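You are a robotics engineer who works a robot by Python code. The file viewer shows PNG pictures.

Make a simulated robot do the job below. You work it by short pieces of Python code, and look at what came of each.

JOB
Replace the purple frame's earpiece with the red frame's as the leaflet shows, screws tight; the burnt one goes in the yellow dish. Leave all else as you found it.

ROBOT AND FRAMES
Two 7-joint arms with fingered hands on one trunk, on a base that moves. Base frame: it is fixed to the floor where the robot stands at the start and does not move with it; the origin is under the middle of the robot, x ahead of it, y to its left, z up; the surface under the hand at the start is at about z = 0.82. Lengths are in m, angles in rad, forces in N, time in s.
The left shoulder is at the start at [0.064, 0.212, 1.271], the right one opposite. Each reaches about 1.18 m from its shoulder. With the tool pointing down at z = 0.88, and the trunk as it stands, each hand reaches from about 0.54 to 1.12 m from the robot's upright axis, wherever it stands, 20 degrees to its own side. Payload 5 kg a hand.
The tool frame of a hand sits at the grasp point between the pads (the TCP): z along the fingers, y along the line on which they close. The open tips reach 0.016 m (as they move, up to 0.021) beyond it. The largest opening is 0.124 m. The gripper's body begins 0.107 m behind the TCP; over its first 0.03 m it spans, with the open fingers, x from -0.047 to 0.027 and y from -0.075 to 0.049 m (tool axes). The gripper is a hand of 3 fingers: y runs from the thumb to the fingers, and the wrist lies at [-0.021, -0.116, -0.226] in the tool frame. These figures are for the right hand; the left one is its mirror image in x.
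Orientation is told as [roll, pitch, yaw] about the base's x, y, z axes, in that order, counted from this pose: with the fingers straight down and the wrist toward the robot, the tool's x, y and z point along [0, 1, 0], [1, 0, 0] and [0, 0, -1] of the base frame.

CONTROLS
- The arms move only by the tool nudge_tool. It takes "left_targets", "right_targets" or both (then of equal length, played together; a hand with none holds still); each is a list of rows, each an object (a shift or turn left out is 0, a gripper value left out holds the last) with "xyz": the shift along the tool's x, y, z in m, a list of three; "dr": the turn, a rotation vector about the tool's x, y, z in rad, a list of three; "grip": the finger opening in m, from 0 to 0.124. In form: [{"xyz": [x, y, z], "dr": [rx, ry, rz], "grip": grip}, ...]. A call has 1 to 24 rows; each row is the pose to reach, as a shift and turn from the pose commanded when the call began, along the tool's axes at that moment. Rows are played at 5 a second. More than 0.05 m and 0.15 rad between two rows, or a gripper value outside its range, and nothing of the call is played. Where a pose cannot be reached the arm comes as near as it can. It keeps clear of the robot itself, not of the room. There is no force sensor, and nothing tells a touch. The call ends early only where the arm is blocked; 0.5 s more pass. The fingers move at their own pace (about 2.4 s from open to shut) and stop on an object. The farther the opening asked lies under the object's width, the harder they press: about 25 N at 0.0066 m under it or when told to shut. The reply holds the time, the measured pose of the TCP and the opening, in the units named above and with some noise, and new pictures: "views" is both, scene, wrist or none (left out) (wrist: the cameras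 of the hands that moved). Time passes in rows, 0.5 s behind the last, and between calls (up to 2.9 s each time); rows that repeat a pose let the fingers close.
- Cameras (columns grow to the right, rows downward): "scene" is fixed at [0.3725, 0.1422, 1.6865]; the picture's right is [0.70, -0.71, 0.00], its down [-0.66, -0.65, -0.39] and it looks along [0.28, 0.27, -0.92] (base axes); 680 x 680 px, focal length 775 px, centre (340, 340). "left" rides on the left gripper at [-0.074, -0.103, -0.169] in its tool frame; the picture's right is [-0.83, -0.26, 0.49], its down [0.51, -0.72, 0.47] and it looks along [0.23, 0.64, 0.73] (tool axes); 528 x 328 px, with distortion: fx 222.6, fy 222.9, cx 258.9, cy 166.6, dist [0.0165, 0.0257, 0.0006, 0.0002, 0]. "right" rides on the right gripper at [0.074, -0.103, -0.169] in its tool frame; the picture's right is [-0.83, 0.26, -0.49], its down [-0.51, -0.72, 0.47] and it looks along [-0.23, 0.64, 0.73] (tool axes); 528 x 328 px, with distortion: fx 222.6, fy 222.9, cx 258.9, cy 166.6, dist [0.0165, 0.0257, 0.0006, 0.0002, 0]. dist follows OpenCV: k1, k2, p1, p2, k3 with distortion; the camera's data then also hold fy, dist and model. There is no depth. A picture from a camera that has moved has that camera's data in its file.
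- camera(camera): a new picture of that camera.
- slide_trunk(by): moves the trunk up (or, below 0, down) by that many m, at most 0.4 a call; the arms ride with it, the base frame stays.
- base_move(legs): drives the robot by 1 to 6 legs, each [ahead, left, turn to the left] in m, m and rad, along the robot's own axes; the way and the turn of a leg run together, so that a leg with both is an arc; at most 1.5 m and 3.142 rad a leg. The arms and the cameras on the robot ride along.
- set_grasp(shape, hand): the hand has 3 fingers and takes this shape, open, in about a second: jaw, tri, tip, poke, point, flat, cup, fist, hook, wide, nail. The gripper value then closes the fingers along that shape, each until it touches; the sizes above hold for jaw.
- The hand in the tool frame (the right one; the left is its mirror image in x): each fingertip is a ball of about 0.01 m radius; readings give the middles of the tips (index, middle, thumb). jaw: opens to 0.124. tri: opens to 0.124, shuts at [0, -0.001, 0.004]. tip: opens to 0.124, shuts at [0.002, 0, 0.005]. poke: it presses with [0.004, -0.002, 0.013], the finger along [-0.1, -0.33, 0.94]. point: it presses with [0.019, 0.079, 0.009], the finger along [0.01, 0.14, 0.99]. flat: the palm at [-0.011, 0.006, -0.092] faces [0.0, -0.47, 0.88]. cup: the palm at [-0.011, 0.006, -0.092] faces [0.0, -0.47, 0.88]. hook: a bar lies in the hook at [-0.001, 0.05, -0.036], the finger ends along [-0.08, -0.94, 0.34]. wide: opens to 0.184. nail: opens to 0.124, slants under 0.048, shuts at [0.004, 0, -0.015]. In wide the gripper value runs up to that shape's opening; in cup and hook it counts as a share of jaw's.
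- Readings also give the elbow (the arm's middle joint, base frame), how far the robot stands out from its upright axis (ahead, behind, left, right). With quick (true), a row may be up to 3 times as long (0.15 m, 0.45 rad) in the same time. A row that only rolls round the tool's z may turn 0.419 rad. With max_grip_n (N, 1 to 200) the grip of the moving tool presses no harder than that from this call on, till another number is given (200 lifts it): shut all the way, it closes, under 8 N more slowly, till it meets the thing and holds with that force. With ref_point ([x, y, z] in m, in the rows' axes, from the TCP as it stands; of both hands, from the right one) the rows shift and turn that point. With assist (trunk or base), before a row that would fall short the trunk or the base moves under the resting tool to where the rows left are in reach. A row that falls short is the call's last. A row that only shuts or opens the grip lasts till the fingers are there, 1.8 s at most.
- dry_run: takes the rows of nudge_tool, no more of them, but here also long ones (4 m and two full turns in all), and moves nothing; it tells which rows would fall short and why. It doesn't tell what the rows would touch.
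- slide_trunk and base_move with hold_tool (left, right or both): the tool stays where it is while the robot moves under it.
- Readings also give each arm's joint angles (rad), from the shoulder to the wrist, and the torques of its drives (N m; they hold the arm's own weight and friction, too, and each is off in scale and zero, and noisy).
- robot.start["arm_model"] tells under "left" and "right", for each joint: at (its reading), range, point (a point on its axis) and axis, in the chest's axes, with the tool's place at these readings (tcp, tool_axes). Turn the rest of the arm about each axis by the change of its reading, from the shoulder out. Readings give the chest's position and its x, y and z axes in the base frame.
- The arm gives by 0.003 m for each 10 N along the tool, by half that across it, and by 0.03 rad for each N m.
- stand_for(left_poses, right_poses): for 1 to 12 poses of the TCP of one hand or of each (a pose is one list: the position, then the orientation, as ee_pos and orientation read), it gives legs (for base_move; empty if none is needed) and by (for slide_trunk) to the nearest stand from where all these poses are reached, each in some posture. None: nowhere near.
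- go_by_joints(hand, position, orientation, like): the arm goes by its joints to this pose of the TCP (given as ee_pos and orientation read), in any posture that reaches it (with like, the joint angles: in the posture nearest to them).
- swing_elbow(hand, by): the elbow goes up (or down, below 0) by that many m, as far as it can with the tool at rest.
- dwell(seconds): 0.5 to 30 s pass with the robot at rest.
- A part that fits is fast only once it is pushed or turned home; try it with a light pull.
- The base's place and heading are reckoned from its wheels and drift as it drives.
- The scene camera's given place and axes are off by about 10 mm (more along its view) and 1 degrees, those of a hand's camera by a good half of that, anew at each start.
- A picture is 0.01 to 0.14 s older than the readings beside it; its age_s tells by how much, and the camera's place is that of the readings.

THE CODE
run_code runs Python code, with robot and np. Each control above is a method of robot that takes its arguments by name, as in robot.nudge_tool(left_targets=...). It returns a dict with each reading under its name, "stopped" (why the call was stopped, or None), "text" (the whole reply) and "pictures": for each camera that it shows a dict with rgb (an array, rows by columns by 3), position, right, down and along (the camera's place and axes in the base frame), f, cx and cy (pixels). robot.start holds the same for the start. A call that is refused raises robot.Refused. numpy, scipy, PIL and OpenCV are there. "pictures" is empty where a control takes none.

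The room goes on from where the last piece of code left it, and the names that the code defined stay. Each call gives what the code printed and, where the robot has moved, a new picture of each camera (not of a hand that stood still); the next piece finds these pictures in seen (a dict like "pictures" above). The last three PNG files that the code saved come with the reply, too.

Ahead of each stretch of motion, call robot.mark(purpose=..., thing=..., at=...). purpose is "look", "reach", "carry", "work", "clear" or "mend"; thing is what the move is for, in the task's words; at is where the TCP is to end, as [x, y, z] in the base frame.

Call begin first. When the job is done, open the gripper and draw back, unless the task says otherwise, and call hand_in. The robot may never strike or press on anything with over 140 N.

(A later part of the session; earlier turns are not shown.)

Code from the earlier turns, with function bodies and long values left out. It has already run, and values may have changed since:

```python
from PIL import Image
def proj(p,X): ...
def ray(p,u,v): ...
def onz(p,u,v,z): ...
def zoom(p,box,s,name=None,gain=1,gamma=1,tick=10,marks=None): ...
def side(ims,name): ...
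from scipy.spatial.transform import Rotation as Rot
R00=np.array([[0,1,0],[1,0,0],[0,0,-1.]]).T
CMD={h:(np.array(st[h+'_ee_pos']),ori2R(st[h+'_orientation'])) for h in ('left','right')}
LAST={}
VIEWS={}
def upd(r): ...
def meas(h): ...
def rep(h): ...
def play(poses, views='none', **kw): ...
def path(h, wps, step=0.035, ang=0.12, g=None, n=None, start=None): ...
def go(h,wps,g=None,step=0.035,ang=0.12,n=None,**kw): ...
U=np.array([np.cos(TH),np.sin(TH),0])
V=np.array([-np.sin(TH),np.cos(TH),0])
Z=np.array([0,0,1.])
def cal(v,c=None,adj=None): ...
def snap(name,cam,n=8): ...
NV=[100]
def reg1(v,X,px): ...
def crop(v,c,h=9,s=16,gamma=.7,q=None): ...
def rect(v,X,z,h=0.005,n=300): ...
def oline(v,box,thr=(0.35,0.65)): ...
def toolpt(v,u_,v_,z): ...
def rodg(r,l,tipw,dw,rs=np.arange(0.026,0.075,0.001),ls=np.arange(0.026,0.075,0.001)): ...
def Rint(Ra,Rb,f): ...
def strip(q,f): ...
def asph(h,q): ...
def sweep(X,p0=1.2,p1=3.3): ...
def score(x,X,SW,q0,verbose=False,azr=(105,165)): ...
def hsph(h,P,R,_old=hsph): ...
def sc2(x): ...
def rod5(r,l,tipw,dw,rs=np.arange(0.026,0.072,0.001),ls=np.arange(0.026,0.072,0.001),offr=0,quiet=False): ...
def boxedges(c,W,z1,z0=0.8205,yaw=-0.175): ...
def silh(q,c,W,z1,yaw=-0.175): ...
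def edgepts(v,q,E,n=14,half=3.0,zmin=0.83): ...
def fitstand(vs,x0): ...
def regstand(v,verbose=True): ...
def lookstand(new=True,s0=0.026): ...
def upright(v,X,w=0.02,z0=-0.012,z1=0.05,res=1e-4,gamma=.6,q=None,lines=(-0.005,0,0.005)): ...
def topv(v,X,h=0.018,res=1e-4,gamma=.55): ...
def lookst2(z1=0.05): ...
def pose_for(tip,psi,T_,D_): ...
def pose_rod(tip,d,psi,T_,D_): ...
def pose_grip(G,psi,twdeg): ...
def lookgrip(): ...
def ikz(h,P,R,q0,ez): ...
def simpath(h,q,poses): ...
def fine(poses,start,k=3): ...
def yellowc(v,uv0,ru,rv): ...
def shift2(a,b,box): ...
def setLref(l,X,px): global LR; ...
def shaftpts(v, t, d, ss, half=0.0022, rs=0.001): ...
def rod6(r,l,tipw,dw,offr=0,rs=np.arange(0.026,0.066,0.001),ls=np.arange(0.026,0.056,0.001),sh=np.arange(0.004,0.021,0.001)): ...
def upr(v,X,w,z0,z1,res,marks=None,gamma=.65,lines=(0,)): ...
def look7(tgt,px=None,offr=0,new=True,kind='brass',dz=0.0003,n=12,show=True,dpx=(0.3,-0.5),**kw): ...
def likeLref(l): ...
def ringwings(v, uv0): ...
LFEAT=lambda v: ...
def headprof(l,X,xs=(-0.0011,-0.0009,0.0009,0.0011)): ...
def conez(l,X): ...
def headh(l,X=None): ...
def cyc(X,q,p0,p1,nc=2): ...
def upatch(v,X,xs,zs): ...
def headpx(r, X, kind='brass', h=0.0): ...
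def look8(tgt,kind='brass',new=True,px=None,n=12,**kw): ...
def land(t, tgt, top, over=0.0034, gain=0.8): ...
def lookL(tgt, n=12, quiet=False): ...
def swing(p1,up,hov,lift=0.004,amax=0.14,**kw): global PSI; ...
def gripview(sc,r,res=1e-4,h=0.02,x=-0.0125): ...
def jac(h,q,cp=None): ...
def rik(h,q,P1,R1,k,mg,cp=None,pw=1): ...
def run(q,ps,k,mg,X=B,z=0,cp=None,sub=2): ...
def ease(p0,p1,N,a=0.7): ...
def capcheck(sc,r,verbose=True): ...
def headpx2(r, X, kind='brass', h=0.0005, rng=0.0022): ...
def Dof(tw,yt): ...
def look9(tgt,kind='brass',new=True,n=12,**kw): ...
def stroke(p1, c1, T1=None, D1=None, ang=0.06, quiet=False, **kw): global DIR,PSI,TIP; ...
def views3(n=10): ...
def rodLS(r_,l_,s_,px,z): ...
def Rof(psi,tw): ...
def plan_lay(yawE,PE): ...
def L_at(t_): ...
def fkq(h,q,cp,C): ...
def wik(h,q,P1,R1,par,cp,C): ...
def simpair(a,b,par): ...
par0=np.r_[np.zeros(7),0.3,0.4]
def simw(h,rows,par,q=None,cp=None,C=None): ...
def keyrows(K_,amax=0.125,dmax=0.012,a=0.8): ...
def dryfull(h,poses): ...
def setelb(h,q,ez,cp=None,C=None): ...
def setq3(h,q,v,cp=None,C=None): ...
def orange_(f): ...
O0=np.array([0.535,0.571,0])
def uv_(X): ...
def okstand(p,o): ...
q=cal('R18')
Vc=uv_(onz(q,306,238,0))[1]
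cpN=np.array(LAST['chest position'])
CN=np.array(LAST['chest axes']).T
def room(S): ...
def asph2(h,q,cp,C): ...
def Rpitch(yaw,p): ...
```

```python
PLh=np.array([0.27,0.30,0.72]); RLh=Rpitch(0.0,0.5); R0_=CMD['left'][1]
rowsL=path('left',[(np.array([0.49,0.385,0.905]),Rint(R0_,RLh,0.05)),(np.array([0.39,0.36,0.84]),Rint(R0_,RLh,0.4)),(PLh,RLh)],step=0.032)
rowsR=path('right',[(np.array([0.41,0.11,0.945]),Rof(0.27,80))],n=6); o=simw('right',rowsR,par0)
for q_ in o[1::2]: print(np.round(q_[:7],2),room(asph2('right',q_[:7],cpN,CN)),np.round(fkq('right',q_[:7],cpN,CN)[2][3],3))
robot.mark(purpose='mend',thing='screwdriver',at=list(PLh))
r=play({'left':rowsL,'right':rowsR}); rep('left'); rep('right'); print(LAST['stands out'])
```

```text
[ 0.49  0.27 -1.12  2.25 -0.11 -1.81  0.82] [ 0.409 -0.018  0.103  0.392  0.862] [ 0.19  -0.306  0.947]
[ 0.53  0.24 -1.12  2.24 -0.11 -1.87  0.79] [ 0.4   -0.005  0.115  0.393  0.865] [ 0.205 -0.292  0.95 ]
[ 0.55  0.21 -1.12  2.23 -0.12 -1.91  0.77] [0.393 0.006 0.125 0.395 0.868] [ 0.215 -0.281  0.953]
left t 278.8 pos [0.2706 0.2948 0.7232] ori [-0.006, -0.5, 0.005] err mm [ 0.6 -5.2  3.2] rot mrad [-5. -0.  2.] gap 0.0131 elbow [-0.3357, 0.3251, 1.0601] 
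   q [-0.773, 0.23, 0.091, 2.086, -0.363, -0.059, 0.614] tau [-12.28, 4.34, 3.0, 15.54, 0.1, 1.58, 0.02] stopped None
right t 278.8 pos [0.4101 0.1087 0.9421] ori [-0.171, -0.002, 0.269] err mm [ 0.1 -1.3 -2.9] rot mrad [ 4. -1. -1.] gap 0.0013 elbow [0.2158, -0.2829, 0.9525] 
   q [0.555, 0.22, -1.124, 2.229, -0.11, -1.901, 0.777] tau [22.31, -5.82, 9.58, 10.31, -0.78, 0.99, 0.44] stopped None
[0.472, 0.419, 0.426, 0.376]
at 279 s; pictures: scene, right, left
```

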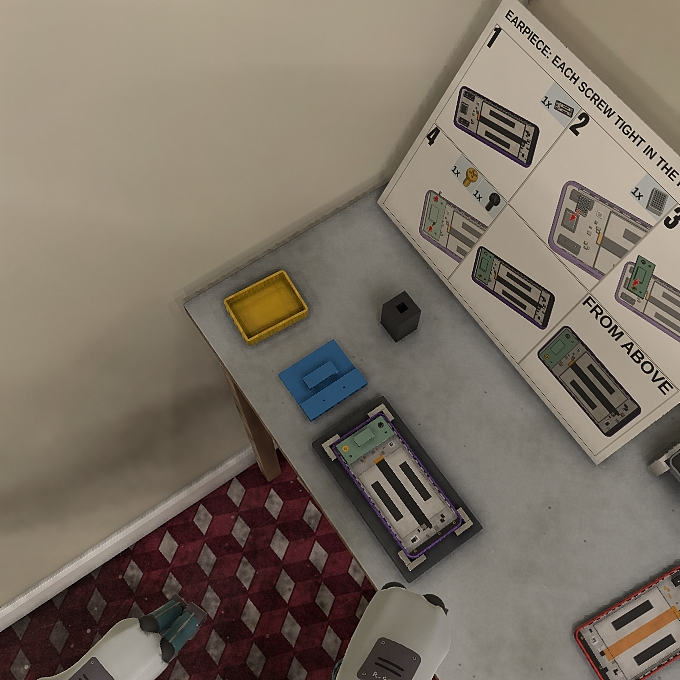

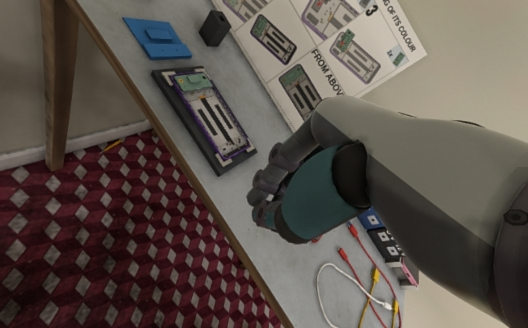

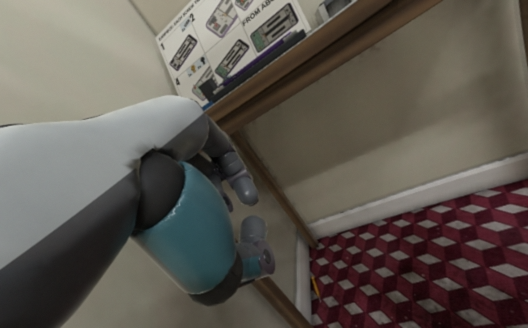

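```python
snap('S280','scene',24); snap('L280','left',10); snap('R280','right',10); NV[0]=180
q=cal('L280')
for px in ((240,132),(350,72),(465,2),(215,118),(400,3)):
    dr=ray(q,*px)
    print(px,[uv_(q['position']+dr*(u_-(q['position']-O0)@U)/(dr@U)).tolist() for u_ in (0,0.03)])
for px in ((311,272),(319,298)): print(uv_(onz(q,*px,0.005)))
Image.fromarray(zoom(VIEWS['L280'],(150,0,528,328),3,gamma=.55,tick=20)).save('a.png')
robot.mark(purpose='mend',thing='screwdriver',at=[0.37,0.29,0.945])
dW=-0.07*U+0.175*V; r=upd(robot.base_move(legs=[[float(dW[0]),float(dW[1]),0]])); print(r['text'])
```

```text
(240, 132) [[0.0, -0.264, 0.757], [0.03, -0.252, 0.752]]
(350, 72) [[0.0, -0.457, 0.748], [0.03, -0.46, 0.742]]
(465, 2) [[0.0, -0.586, 0.747], [0.03, -0.6, 0.741]]
(215, 118) [[0.0, -0.241, 0.8], [0.03, -0.226, 0.798]]
(400, 3) [[-0.0, -0.533, 0.788], [0.03, -0.542, 0.785]]
[ 0.304 -0.026  0.005]
[ 0.185 -0.053  0.005]
t: 281.2
left_ee_pos: [0.2317, 0.4779, 0.7228]
left_orientation: [-0.007, -0.499, 0.007]
left_finger_gap: 0.0131
left_shape: nail
left_fingertips: [[-0.0046, 0.0156, -0.0145], [0.0131, -0.0035, -0.057], [-0.0027, -0.0175, -0.0168]]
left_joint angles: [-0.773, 0.232, 0.091, 2.084, -0.361, -0.061, 0.616]
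left_joint torques: [-12.5, 5.76, 3.46, 16.27, -0.08, 1.45, -0.05]
left_elbow: [-0.3783, 0.507, 1.06]
right_ee_pos: [0.3725, 0.2917, 0.9435]
right_orientation: [-0.17, -0.003, 0.273]
right_finger_gap: 0.0013
right_shape: tri
right_fingertips: [[0.0114, 0.0055, 0.0047], [-0.0127, 0.0041, 0.0034], [0.0001, -0.0073, 0.0013]]
right_joint angles: [0.555, 0.222, -1.124, 2.229, -0.11, -1.901, 0.777]
right_joint torques: [21.95, -6.82, 9.09, 11.37, -0.67, 1.05, 0.41]
right_elbow: [0.1779, -0.1003, 0.9527]
trunk travel left (down, up): [-0.562, 0.001]
robot x, y, heading: [-0.036, 0.1826, 0.007]
stands out: [0.473, 0.418, 0.426, 0.377]
chest position: [-0.0538, 0.1794, 1.3811]
chest axes: [[0.9924, 0.0039, -0.1229], [-0.0038, 1.0, 0.0012], [0.1229, -0.0007, 0.9924]]
at 281 s; pictures: scene, right, left, a.png
```

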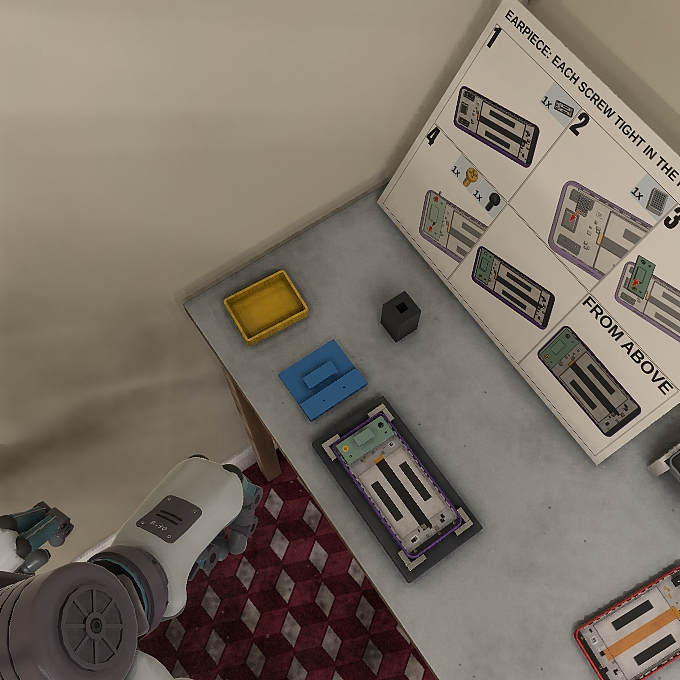

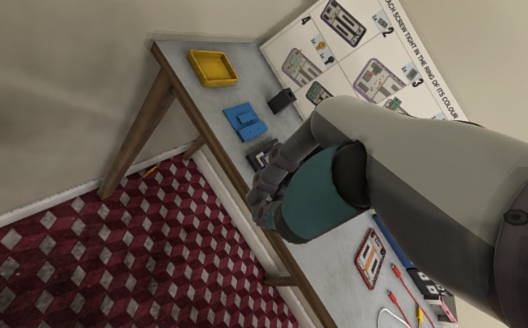

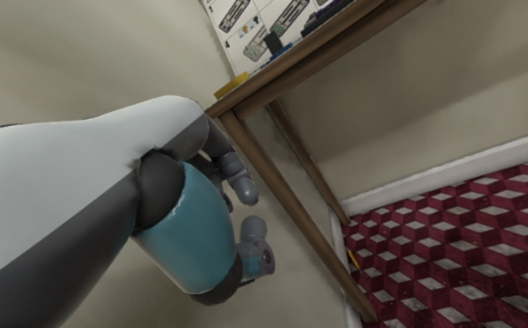

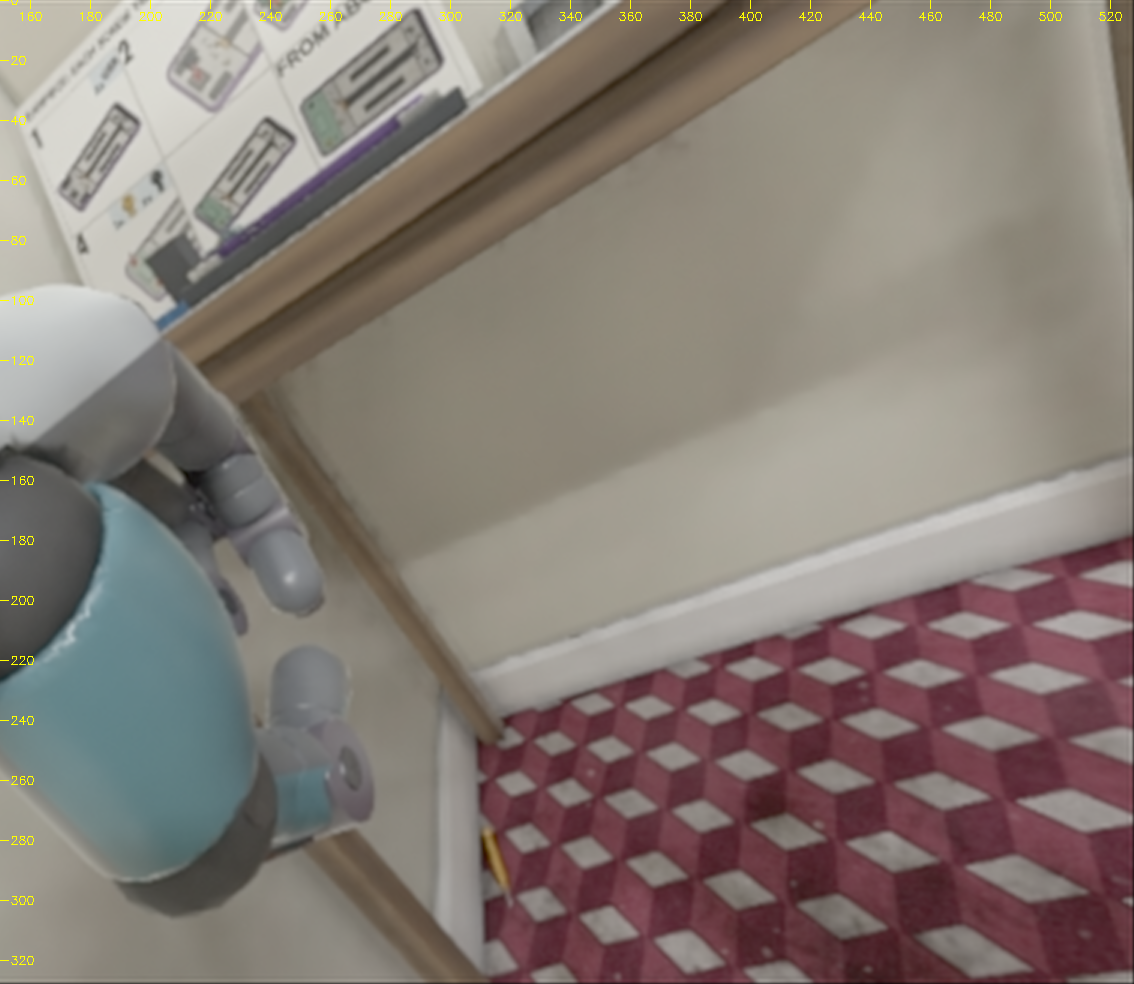

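```python
def sync():
    global cpN,CN
    for h in('left','right'): CMD[h]=meas(h)
    cpN=np.array(LAST['chest position']); CN=np.array(LAST['chest axes']).T
def status():
    print('t',LAST['t'],'base',LAST['robot x, y, heading'],'out',LAST['stands out'],'chest',LAST['chest position'],'pitch %.2f'%np.arcsin(-LAST['chest axes'][0][2]),'travel',LAST['trunk travel left (down, up)'],LAST['stopped'])
    for h in('left','right'): print(' ',h,LAST[h+'_ee_pos'],LAST[h+'_orientation'],'q',LAST[h+'_joint angles'],'el',LAST[h+'_elbow'],room(asph2(h,np.array(LAST[h+'_joint angles']),cpN,CN)))
def room(S):
    c,r=S[:,:3],S[:,3]; u=(c-O0)@U; v=(c-O0)@V; z=c[:,2]
    def box(lo,hi,u=u,v=v): p=np.c_[u,v,z]; return (np.linalg.norm(np.maximum(np.maximum(np.array(lo)-p,p-np.array(hi)),0),axis=1)-r).min()
    return np.round([(-0.015-v-r).min(),box([-0.5,-1.6,0],[0.13,-0.96,0.89]),min(box([0,-0.97,0.78],[0.5,0,0.825]),box([0.02,-0.97,0.735],[0.5,0,0.8])),box([-0.005,-0.07,0],[0.06,0,0.8],u-0.04*z,v+0.06*z),(z-r).min()],3)
robot.mark(purpose='mend',thing='screwdriver',at=[0.37,0.29,0.68])
r=upd(robot.slide_trunk(by=-0.27)); sync(); status(); print(r['text'][-200:])
```

```text
t 285.1 base [-0.0361, 0.1831, 0.007] out [0.473, 0.384, 0.408, 0.354] chest [0.0407, 0.1827, 1.1177] pitch 0.61 travel [-0.292, 0.271] None
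  left [0.2327, 0.4801, 0.4531] [-0.006, -0.505, 0.007] q [-0.456, 0.159, 0.14, 2.094, -0.161, 0.119, 0.375] el [-0.3428, 0.4741, 0.8466] [0.076 0.647 0.338 0.264 0.439]
  right [0.3713, 0.2934, 0.6746] [-0.173, 0.001, 0.274] q [0.85, 0.169, -1.168, 2.354, -0.347, -1.977, 0.681] el [0.181, -0.0776, 0.6429] [0.22  0.176 0.06  0.165 0.56 ]
ading: [-0.0361, 0.1831, 0.007]
stands out: [0.473, 0.384, 0.408, 0.354]
chest position: [0.0407, 0.1827, 1.1177]
chest axes: [[0.8172, 0.0031, -0.5764], [-0.0038, 1.0, 0.0], [0.5764, 0.0022, 0.8172]]
at 285 s; pictures: scene, right, left
```

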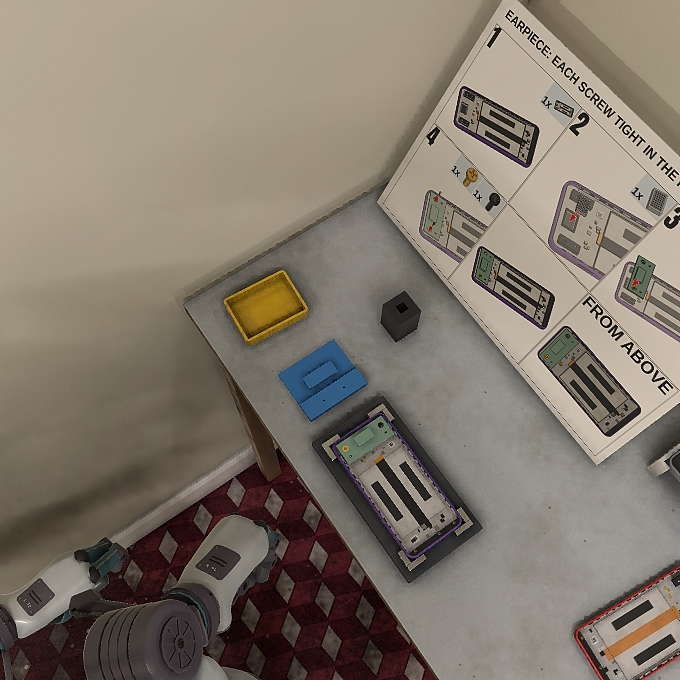

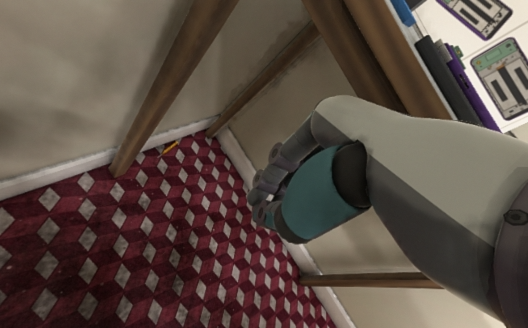

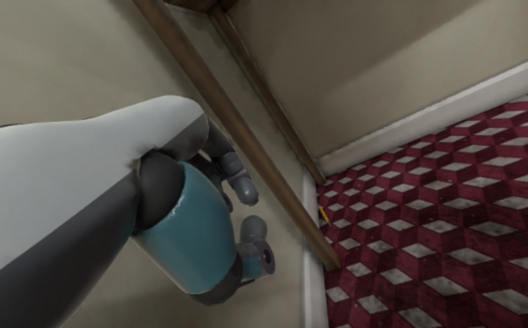

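```python
Pn=np.array([0.63,0.22,0.53]); Rn=Rpitch(0.35,0.5)
rowsR=path('right',[(np.array([0.43,0.27,0.58]),Rint(CMD['right'][1],Rn,0.55)),(Pn,Rn)],step=0.035); o=simw('right',rowsR,par0)
mn=np.min([room(asph2('right',q_[:7],cpN,CN)) for q_ in o],0); txt=dryfull('right',rowsR)['text'].split('\n')[0]; print(len(rowsR),mn,np.round(o[-1],2),txt)
if mn.min()>0.02 and 'every' in txt:
    robot.mark(purpose='mend',thing='screwdriver',at=[0.63,0.22,0.25])
    r=play({'right':rowsR})
    if not r['stopped']: r=upd(robot.slide_trunk(by=-0.28))
    sync(); status(); print(r['text'][-200:])
```

```text
12 [0.231 0.007 0.004 0.166 0.516] [ 0.92  0.53 -1.04  1.89 -0.43 -0.8   1.11  0.7   0.  ] every row is in reach
at 285 s; pictures: scene
```

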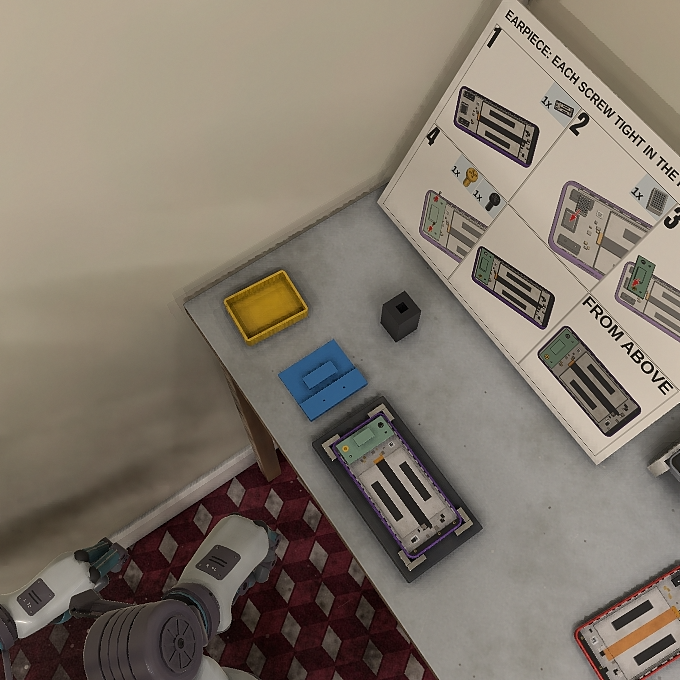

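```python
best=[]
for x_ in (0.56,0.62):
  for y_ in (0.26,0.34):
    for z_ in (0.44,0.5):
      for yw,pt in ((0.0,0.3),(0.35,0.3),(0.0,0.6),(0.35,0.6)):
        Pn=np.array([x_,y_,z_]); Rn=Rpitch(yw,pt)
        rowsR=path('right',[(np.array([0.41,0.29,0.56]),Rint(CMD['right'][1],Rn,0.5)),(Pn,Rn)],step=0.035); o=simw('right',rowsR,par0)
        mn=np.min([room(asph2('right',q_[:7],cpN,CN)) for q_ in o],0); best.append((mn.min(),x_,y_,z_,yw,pt,mn,np.round(o[-1],2)))
for b in sorted(best,key=lambda b:-b[0])[:10]: print(b)
```

```text
(np.float64(0.069), 0.56, 0.26, 0.5, 0.0, 0.6, array([0.222, 0.079, 0.069, 0.161, 0.481]), array([ 0.8 ,  0.36, -1.17,  1.82, -0.91, -1.2 ,  1.45,  0.66,  0.  ]))
(np.float64(0.068), 0.56, 0.34, 0.5, 0.0, 0.6, array([0.147, 0.089, 0.068, 0.093, 0.481]), array([ 0.83,  0.2 , -1.21,  1.71, -0.94, -1.24,  1.43,  0.64,  0.  ]))
(np.float64(0.068), 0.62, 0.26, 0.5, 0.0, 0.6, array([0.215, 0.083, 0.068, 0.145, 0.481]), array([ 0.88,  0.33, -1.13,  1.74, -0.84, -1.14,  1.44,  0.66,  0.  ]))
(np.float64(0.068), 0.62, 0.34, 0.5, 0.0, 0.6, array([0.136, 0.089, 0.068, 0.085, 0.481]), array([ 0.9 ,  0.18, -1.17,  1.62, -0.88, -1.18,  1.43,  0.65,  0.  ]))
(np.float64(0.067), 0.56, 0.26, 0.44, 0.0, 0.6, array([0.221, 0.079, 0.067, 0.162, 0.421]), array([ 0.8 ,  0.34, -1.19,  1.68, -0.98, -1.14,  1.57,  0.65,  0.  ]))
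(np.float64(0.067), 0.56, 0.34, 0.44, 0.0, 0.6, array([0.147, 0.088, 0.067, 0.096, 0.421]), array([ 0.82,  0.18, -1.22,  1.56, -1.  , -1.18,  1.55,  0.64,  0.  ]))
(np.float64(0.067), 0.62, 0.26, 0.44, 0.0, 0.6, array([0.215, 0.082, 0.067, 0.147, 0.421]), array([ 0.87,  0.3 , -1.16,  1.59, -0.92, -1.08,  1.56,  0.66,  0.  ]))
(np.float64(0.067), 0.62, 0.34, 0.44, 0.0, 0.6, array([0.136, 0.088, 0.067, 0.089, 0.421]), array([ 0.89,  0.15, -1.19,  1.47, -0.95, -1.12,  1.55,  0.65,  0.  ]))
(np.float64(0.066), 0.56, 0.34, 0.5, 0.0, 0.3, array([0.141, 0.109, 0.066, 0.089, 0.496]), array([ 0.84,  0.16, -1.08,  1.77, -0.58, -1.31,  1.16,  0.64,  0.  ]))
(np.float64(0.065), 0.56, 0.26, 0.44, 0.0, 0.3, array([0.217, 0.098, 0.065, 0.158, 0.436]), array([ 0.79,  0.3 , -1.05,  1.76, -0.57, -1.17,  1.25,  0.65,  0.  ]))
at 285 s; pictures: none, as the robot has not moved
```

```python
Pn=np.array([0.62,0.28,0.52]); Rn=Rpitch(0.0,0.55)
rowsR=path('right',[(np.array([0.41,0.29,0.57]),Rint(CMD['right'][1],Rn,0.5)),(Pn,Rn)],step=0.035); o=simw('right',rowsR,par0)
mn=np.min([room(asph2('right',q_[:7],cpN,CN)) for q_ in o],0); txt=dryfull('right',rowsR)['text'].split('\n')[0]; print(len(rowsR),mn,np.round(o[-1],2),txt)
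if mn.min()>0.04 and 'every' in txt:
    robot.mark(purpose='mend',thing='screwdriver',at=[0.62,0.28,0.24])
    r=play({'right':rowsR})
    if not r['stopped']: r=upd(robot.slide_trunk(by=-0.28))
    sync(); status(); print(r['text'][-200:])
```

```text
12 [0.195 0.09  0.059 0.126 0.504] [ 0.89  0.29 -1.11  1.77 -0.76 -1.18  1.34  0.66  0.  ] every row is in reach
t 291.9 base [-0.0361, 0.1831, 0.007] out [0.696, 0.344, 0.399, 0.41] chest [0.1172, 0.1841, 0.8364] pitch 0.83 travel [-0.012, 0.551] None
  left [0.2308, 0.4788, 0.1735] [-0.008, -0.494, 0.01] q [-0.375, 0.152, 0.143, 2.084, 0.005, 0.251, 0.211] el [-0.3002, 0.4724, 0.6218] [0.075 0.642 0.293 0.256 0.159]
  right [0.6195, 0.2805, 0.2378] [0.003, -0.548, -0.002] q [0.993, 0.314, -1.133, 1.885, -0.855, -1.236, 1.33] el [0.2208, -0.1471, 0.3643] [0.194 0.116 0.201 0.134 0.223]
eading: [-0.0361, 0.1831, 0.007]
stands out: [0.696, 0.344, 0.399, 0.41]
chest position: [0.1172, 0.1841, 0.8364]
chest axes: [[0.6732, 0.0026, -0.7394], [-0.0038, 1.0, 0.0], [0.7394, 0.0028, 0.6732]]
at 292 s; pictures: scene, right, left
```

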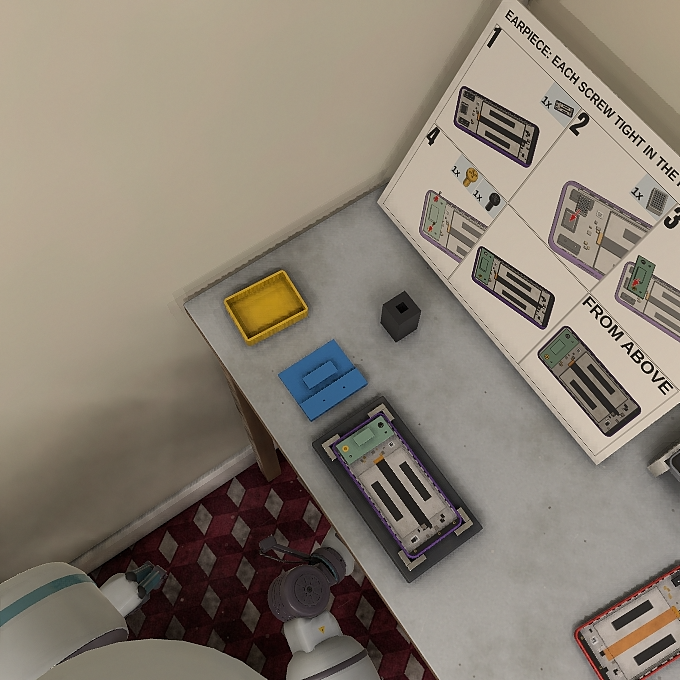

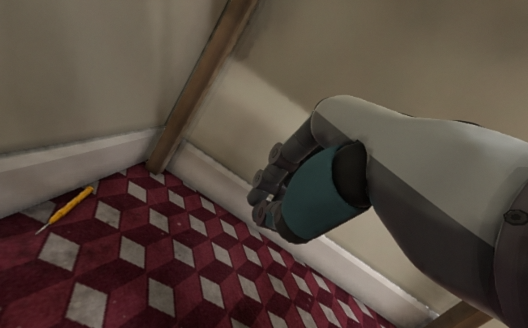

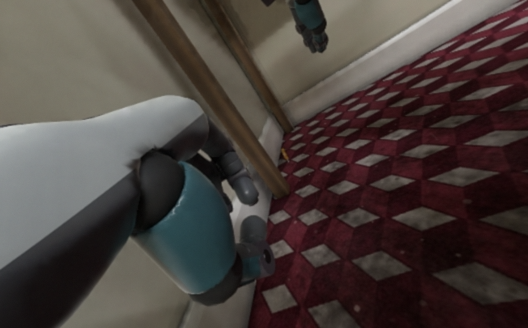

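```python
snap('R281','right',16); snap('L281','left',12); NV[0]=181
side([zoom(VIEWS['R281'],(0,150,150,260),7,gamma=.6,tick=10),zoom(VIEWS['L281'],(260,120,310,210),8,gamma=.6,tick=10)],'a.png')
```

```text
at 292 s; pictures: a.png
```

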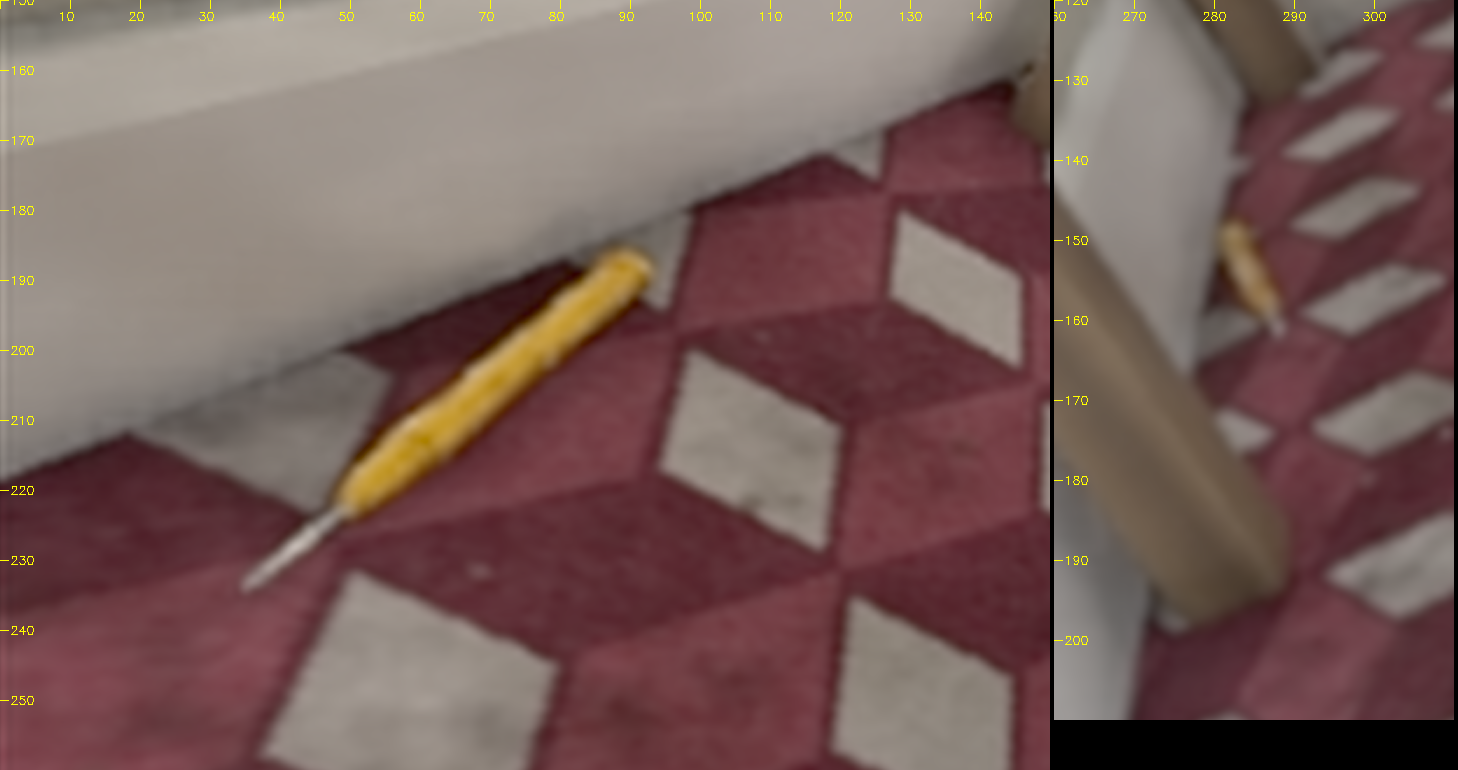

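```python
q=cal('R281'); 
def uv4(X): return np.round([(X-O0)@U,(X-O0)@V,X[2]],4)
capF=onz(q,92,187.5,0.005); tipF=onz(q,34.5,234,0.004); print('cap',uv4(capF),'tip',uv4(tipF),np.linalg.norm(capF-tipF))
for px in ((0,218.5),(48,200),(81,187),(118,172),(144,161.5)): print('skirt foot',uv4(onz(q,*px,0)))
Vs=uv4(onz(q,81,187,0))[1]
for px in ((0,171),(60,157.5)):
    dr=ray(q,*px); print('skirt top',uv4(q['position']+dr*(Vs-(q['position']-O0)@V)/(dr@V)))
q2=cal('L281'); 
def tri2(qa,pa,qb,pb):
    A=np.zeros((3,3)); b=np.zeros(3)
    for q_,p_ in ((qa,pa),(qb,pb)):
        d_=ray(q_,*p_); d_/=np.linalg.norm(d_); M=np.eye(3)-np.outer(d_,d_); A+=M; b+=M@q_['position']
    return np.linalg.solve(A,b)
print('stereo cap',uv4(tri2(q,(92,187.5),q2,(282.3,148.7))),'tip',uv4(tri2(q,(34.5,234),q2,(288.3,161.7))))
```

```text
cap [ 0.2887 -0.0299  0.005 ] tip [ 0.1714 -0.058   0.004 ] 0.12062791797218596
skirt foot [ 0.1722 -0.0141  0.    ]
skirt foot [ 0.2271 -0.0154  0.    ]
skirt foot [ 0.2818 -0.0167  0.    ]
skirt foot [ 0.3713 -0.0185  0.    ]
skirt foot [ 0.4627 -0.0207  0.    ]
skirt top [ 0.1509 -0.0167  0.0901]
skirt top [ 0.215  -0.0167  0.0888]
stereo cap [ 0.2847 -0.0322  0.0086] tip [ 0.171  -0.0588  0.0044]
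at 292 s; pictures: none, as the robot has not moved
```

```python
robot.mark(purpose='mend',thing='screwdriver',at=[0.73,0.27,0.24])
r=upd(robot.set_grasp(shape='point',hand='right')); print(LAST['right_fingertips'],LAST['right_finger_gap'])
dW=0.11*U+0.005*V; r=upd(robot.base_move(legs=[[float(dW[0]),float(dW[1]),0]])); sync(); status(); print(r['text'][-120:])
FT=np.array(LAST['right_fingertips']); print(FT)
```

```text
[[0.0194, 0.0825, -0.002], [-0.0141, -0.0099, -0.0633], [0.0239, 0.0397, -0.0339]] 0.0
t 294.9 base [0.0661, 0.1654, 0.003] out [0.74, 0.344, 0.399, 0.41] chest [0.2241, 0.1687, 0.8365] pitch 0.83 travel [-0.015, 0.549] None
  left [0.3387, 0.4653, 0.172] [-0.009, -0.497, 0.005] q [-0.375, 0.152, 0.143, 2.082, 0.005, 0.255, 0.211] el [-0.1913, 0.4565, 0.6178] [0.071 0.645 0.185 0.151 0.159]
  right [0.7273, 0.2641, 0.2374] [0.003, -0.548, -0.004] q [0.993, 0.314, -1.133, 1.885, -0.853, -1.234, 1.33] el [0.3267, -0.1602, 0.3647] [0.191 0.119 0.099 0.116 0.223]
osition: [0.2241, 0.1687, 0.8365]
chest axes: [[0.6732, 0.0013, -0.7395], [-0.0018, 1.0, 0.0], [0.7395, 0.0013, 0.6732]]
[[ 0.0193  0.0774  0.0005]
 [-0.0145 -0.0067 -0.07  ]
 [ 0.0226  0.0367 -0.0321]]
at 295 s; pictures: scene, right, left
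```

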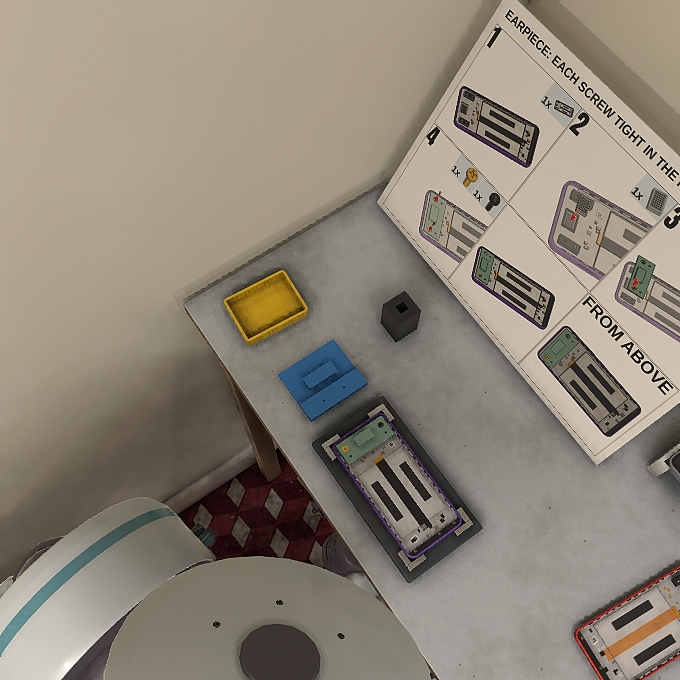

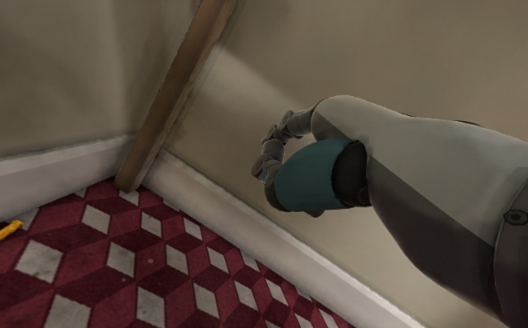

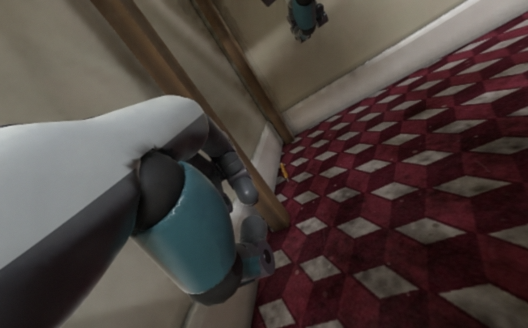

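```python
FI=np.array([0.0193,0.0775,0.0005])
def W_(u,v,z): return O0+u*U+v*V+z*Z
def fpose(X,R): return (X-R@FI,R)
for yw,pt in ((1.1,0.2),(0.8,0.25),(1.3,0.25)):
    Rn=Rpitch(yw,pt); wp=[fpose(W_(0.24,-0.12,0.14),Rint(CMD['right'][1],Rn,0.7)),fpose(W_(0.238,-0.04,0.05),Rn)]
    rowsR=path('right',wp,step=0.03); ext=[fpose(W_(0.238,-0.029,0.009),Rn),fpose(W_(0.25,-0.09,0.009),Rn),fpose(W_(0.26,-0.15,0.009),Rn)]
    o=simw('right',rowsR+ext,par0); mn=np.min([room(asph2('right',q_[:7],cpN,CN)) for q_ in o],0)
    print(yw,pt,len(rowsR),mn,np.round(o[-3],2),np.round(o[-1],2),dryfull('right',rowsR+ext)['text'].split('\n')[0])
    P_,R_=ext[0]; print('  V of knuckle, palm corner, thumb:',[uv4(P_+R_@np.array(x))[1:].tolist() for x in ([0.019,0.085,-0.03],[0.03,0.078,-0.09],[0.027,0.049,-0.12],[0.023,0.037,-0.022])])
```

```text
1.1 0.2 13 [ 0.036  0.085  0.019  0.125 -0.006] [ 1.57  0.09 -1.78  1.01  0.21 -0.17  0.77  0.46  0.  ] [ 1.57  0.32 -1.77  1.19  0.18 -0.12  0.75  0.47  0.  ] every row is in reach
  V of knuckle, palm corner, thumb: [[-0.0279, 0.0404], [-0.0426, 0.0978], [-0.0764, 0.1214], [-0.0702, 0.023]]
0.8 0.25 11 [ 0.036  0.106  0.066  0.084 -0.012] [ 1.3   0.09 -1.43  1.1  -0.31 -0.39  1.03  0.4   0.  ] [ 1.29  0.33 -1.42  1.28 -0.29 -0.35  1.04  0.41  0.  ] every row is in reach
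  V of knuckle, palm corner, thumb: [[-0.0294, 0.0404], [-0.0411, 0.0968], [-0.0722, 0.1187], [-0.064, 0.0208]]
1.3 0.25 15 [ 0.037  0.071 -0.005  0.126 -0.012] [ 1.67  0.02 -2.    0.86  0.18  0.12  0.89  0.49  0.  ] [ 1.68  0.25 -1.96  1.05  0.15  0.15  0.83  0.5   0.  ] every row is in reach
  V of knuckle, palm corner, thumb: [[-0.0293, 0.0404], [-0.0498, 0.0968], [-0.0854, 0.1187], [-0.0732, 0.0208]]
at 295 s; pictures: scene
```

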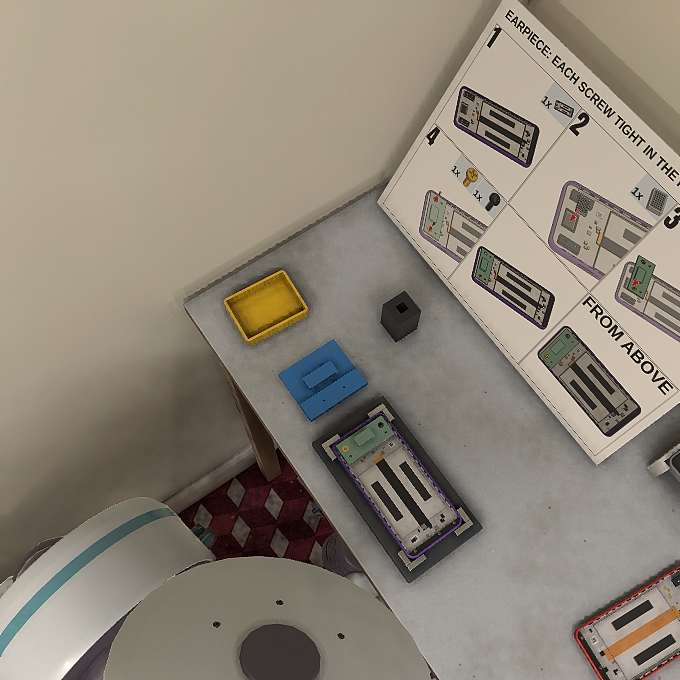

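```python
Rk=Rpitch(0.75,0.17); wp=[fpose(W_(0.24,-0.12,0.14),Rint(CMD['right'][1],Rk,0.7)),fpose(W_(0.238,-0.042,0.045),Rk)]
robot.mark(purpose='mend',thing='screwdriver',at=list(wp[-1][0]))
r=go('right',wp,step=0.03); status()
snap('R282','right',12); snap('L282','left',12); NV[0]=182; P,R=meas('right'); Fw=P+R@np.array(LAST['right_fingertips'][0])
M=np.array([Fw,Fw*[1,1,0],tipF,capF])
side([zoom(VIEWS['R282'],(170,70,330,210),6,gamma=.55,tick=10,marks=proj(cal('R282'),M)),zoom(VIEWS['L282'],(260,125,320,205),10,gamma=.55,tick=10,marks=proj(cal('L282'),M))],'a.png'); print(uv4(Fw))
```

```text
right t 297.6 pos [0.7203 0.422  0.0322] ori [-0.005, -0.174, 0.75] err mm [ 1.   0.  -0.2] rot mrad [-1. -6. -1.] gap 0.1189 elbow [0.4672, -0.0766, 0.4037] 
   q [1.325, 0.147, -1.429, 1.276, -0.11, -0.597, 0.897] tau [26.25, -9.13, 10.3, 12.4, -0.29, 1.52, 0.44] stopped None
t 297.6 base [0.066, 0.1646, -0.001] out [0.712, 0.344, 0.399, 0.33] chest [0.2245, 0.1686, 0.8364] pitch 0.83 travel [-0.015, 0.549] None
  left [0.3395, 0.4632, 0.172] [-0.009, -0.497, 0.005] q [-0.375, 0.152, 0.143, 2.082, 0.005, 0.255, 0.211] el [-0.1871, 0.4542, 0.6185] [0.071 0.645 0.185 0.151 0.159]
  right [0.7203, 0.422, 0.0322] [-0.005, -0.174, 0.75] q [1.325, 0.147, -1.429, 1.276, -0.11, -0.597, 0.897] el [0.4672, -0.0766, 0.4037] [0.046 0.225 0.067 0.076 0.034]
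[ 0.2387 -0.0423  0.0449]
at 298 s; pictures: scene, right, a.png
```

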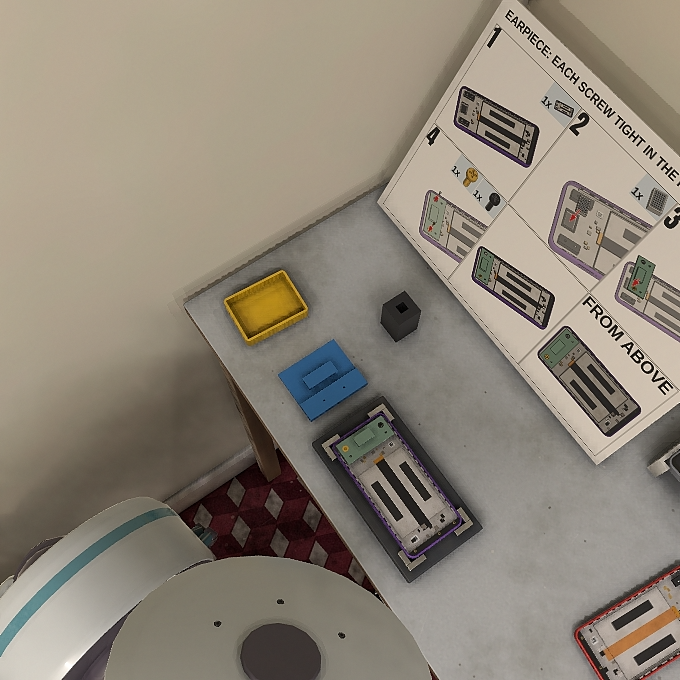

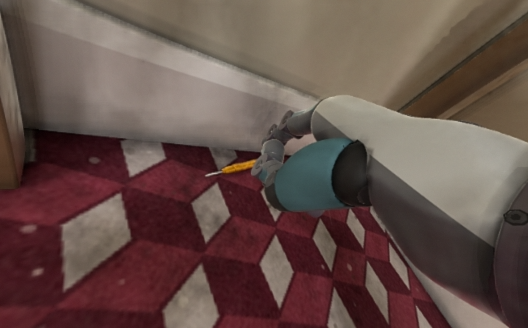

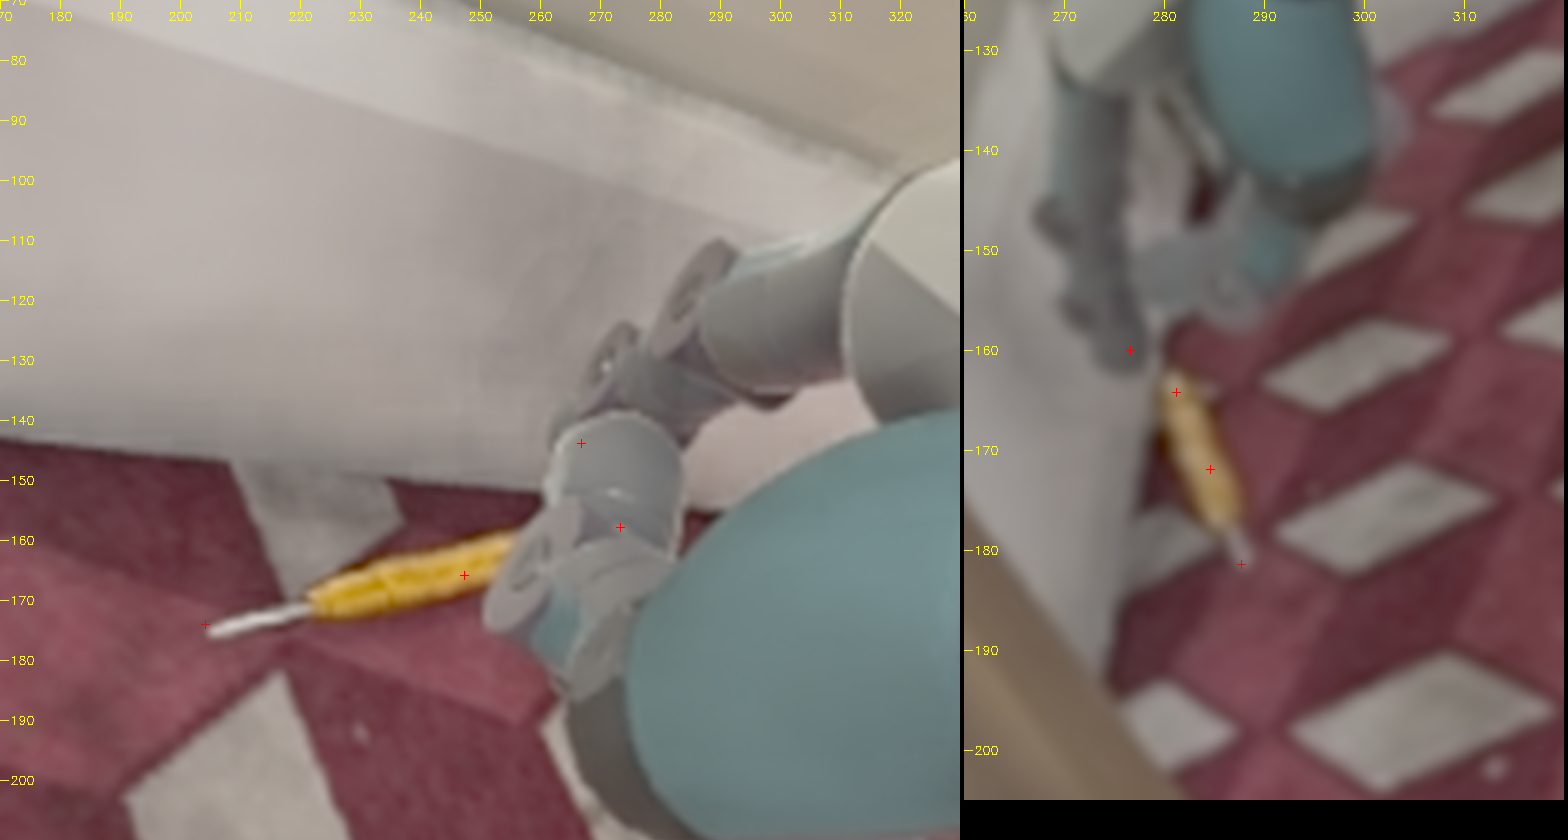

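```python
robot.mark(purpose='mend',thing='screwdriver',at=list(fpose(W_(0.247,-0.075,0.009),Rk)[0]))
pts_=[(0.237,-0.034,0.034),(0.236,-0.0305,0.022),(0.236,-0.030,0.013),(0.236,-0.0305,0.0095)]+[(0.236+0.23*s,-0.0305-0.97*s,0.009) for s in (0.004,0.009,0.015,0.022,0.029,0.036,0.042,0.046)]
r=play({'right':[fpose(W_(*p),Rk)+(None,) for p in pts_]}); rep('right')
def floorlook(box=(170,90,340,260),boxL=(260,125,345,205)):
    NV[0]+=1; k=NV[0]+100; snap('R%d'%k,'right',10); snap('L%d'%k,'left',10); P,R=meas('right'); Fw=P+R@np.array(LAST['right_fingertips'][0]); M=np.array([Fw,Fw*[1,1,0]])
    side([zoom(VIEWS['R%d'%k],box,4.5,gamma=.55,tick=10,marks=proj(cal('R%d'%k),M)),zoom(VIEWS['L%d'%k],boxL,9,gamma=.55,tick=10,marks=proj(cal('L%d'%k),M))],'a.png'); print(k,uv4(Fw),LAST['right_fingertips'])
floorlook()
```

```text
right t 300.4 pos [ 0.7226  0.3898 -0.001 ] ori [0.001, -0.171, 0.75] err mm [0.7 1.9 2.6] rot mrad [ 1. -0.  0.] gap 0.1189 elbow [0.4558, -0.0894, 0.3948] 
   q [1.295, 0.175, -1.412, 1.22, -0.145, -0.508, 0.909] tau [25.93, -7.84, 9.51, 12.82, -0.1, 1.34, 0.2] stopped None
283 [ 0.2466 -0.0736  0.0116] [[0.0192, 0.0769, 0.0005], [-0.0145, -0.0067, -0.07], [0.0226, 0.0367, -0.0321]]
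at 300 s; pictures: scene, right, a.png
```

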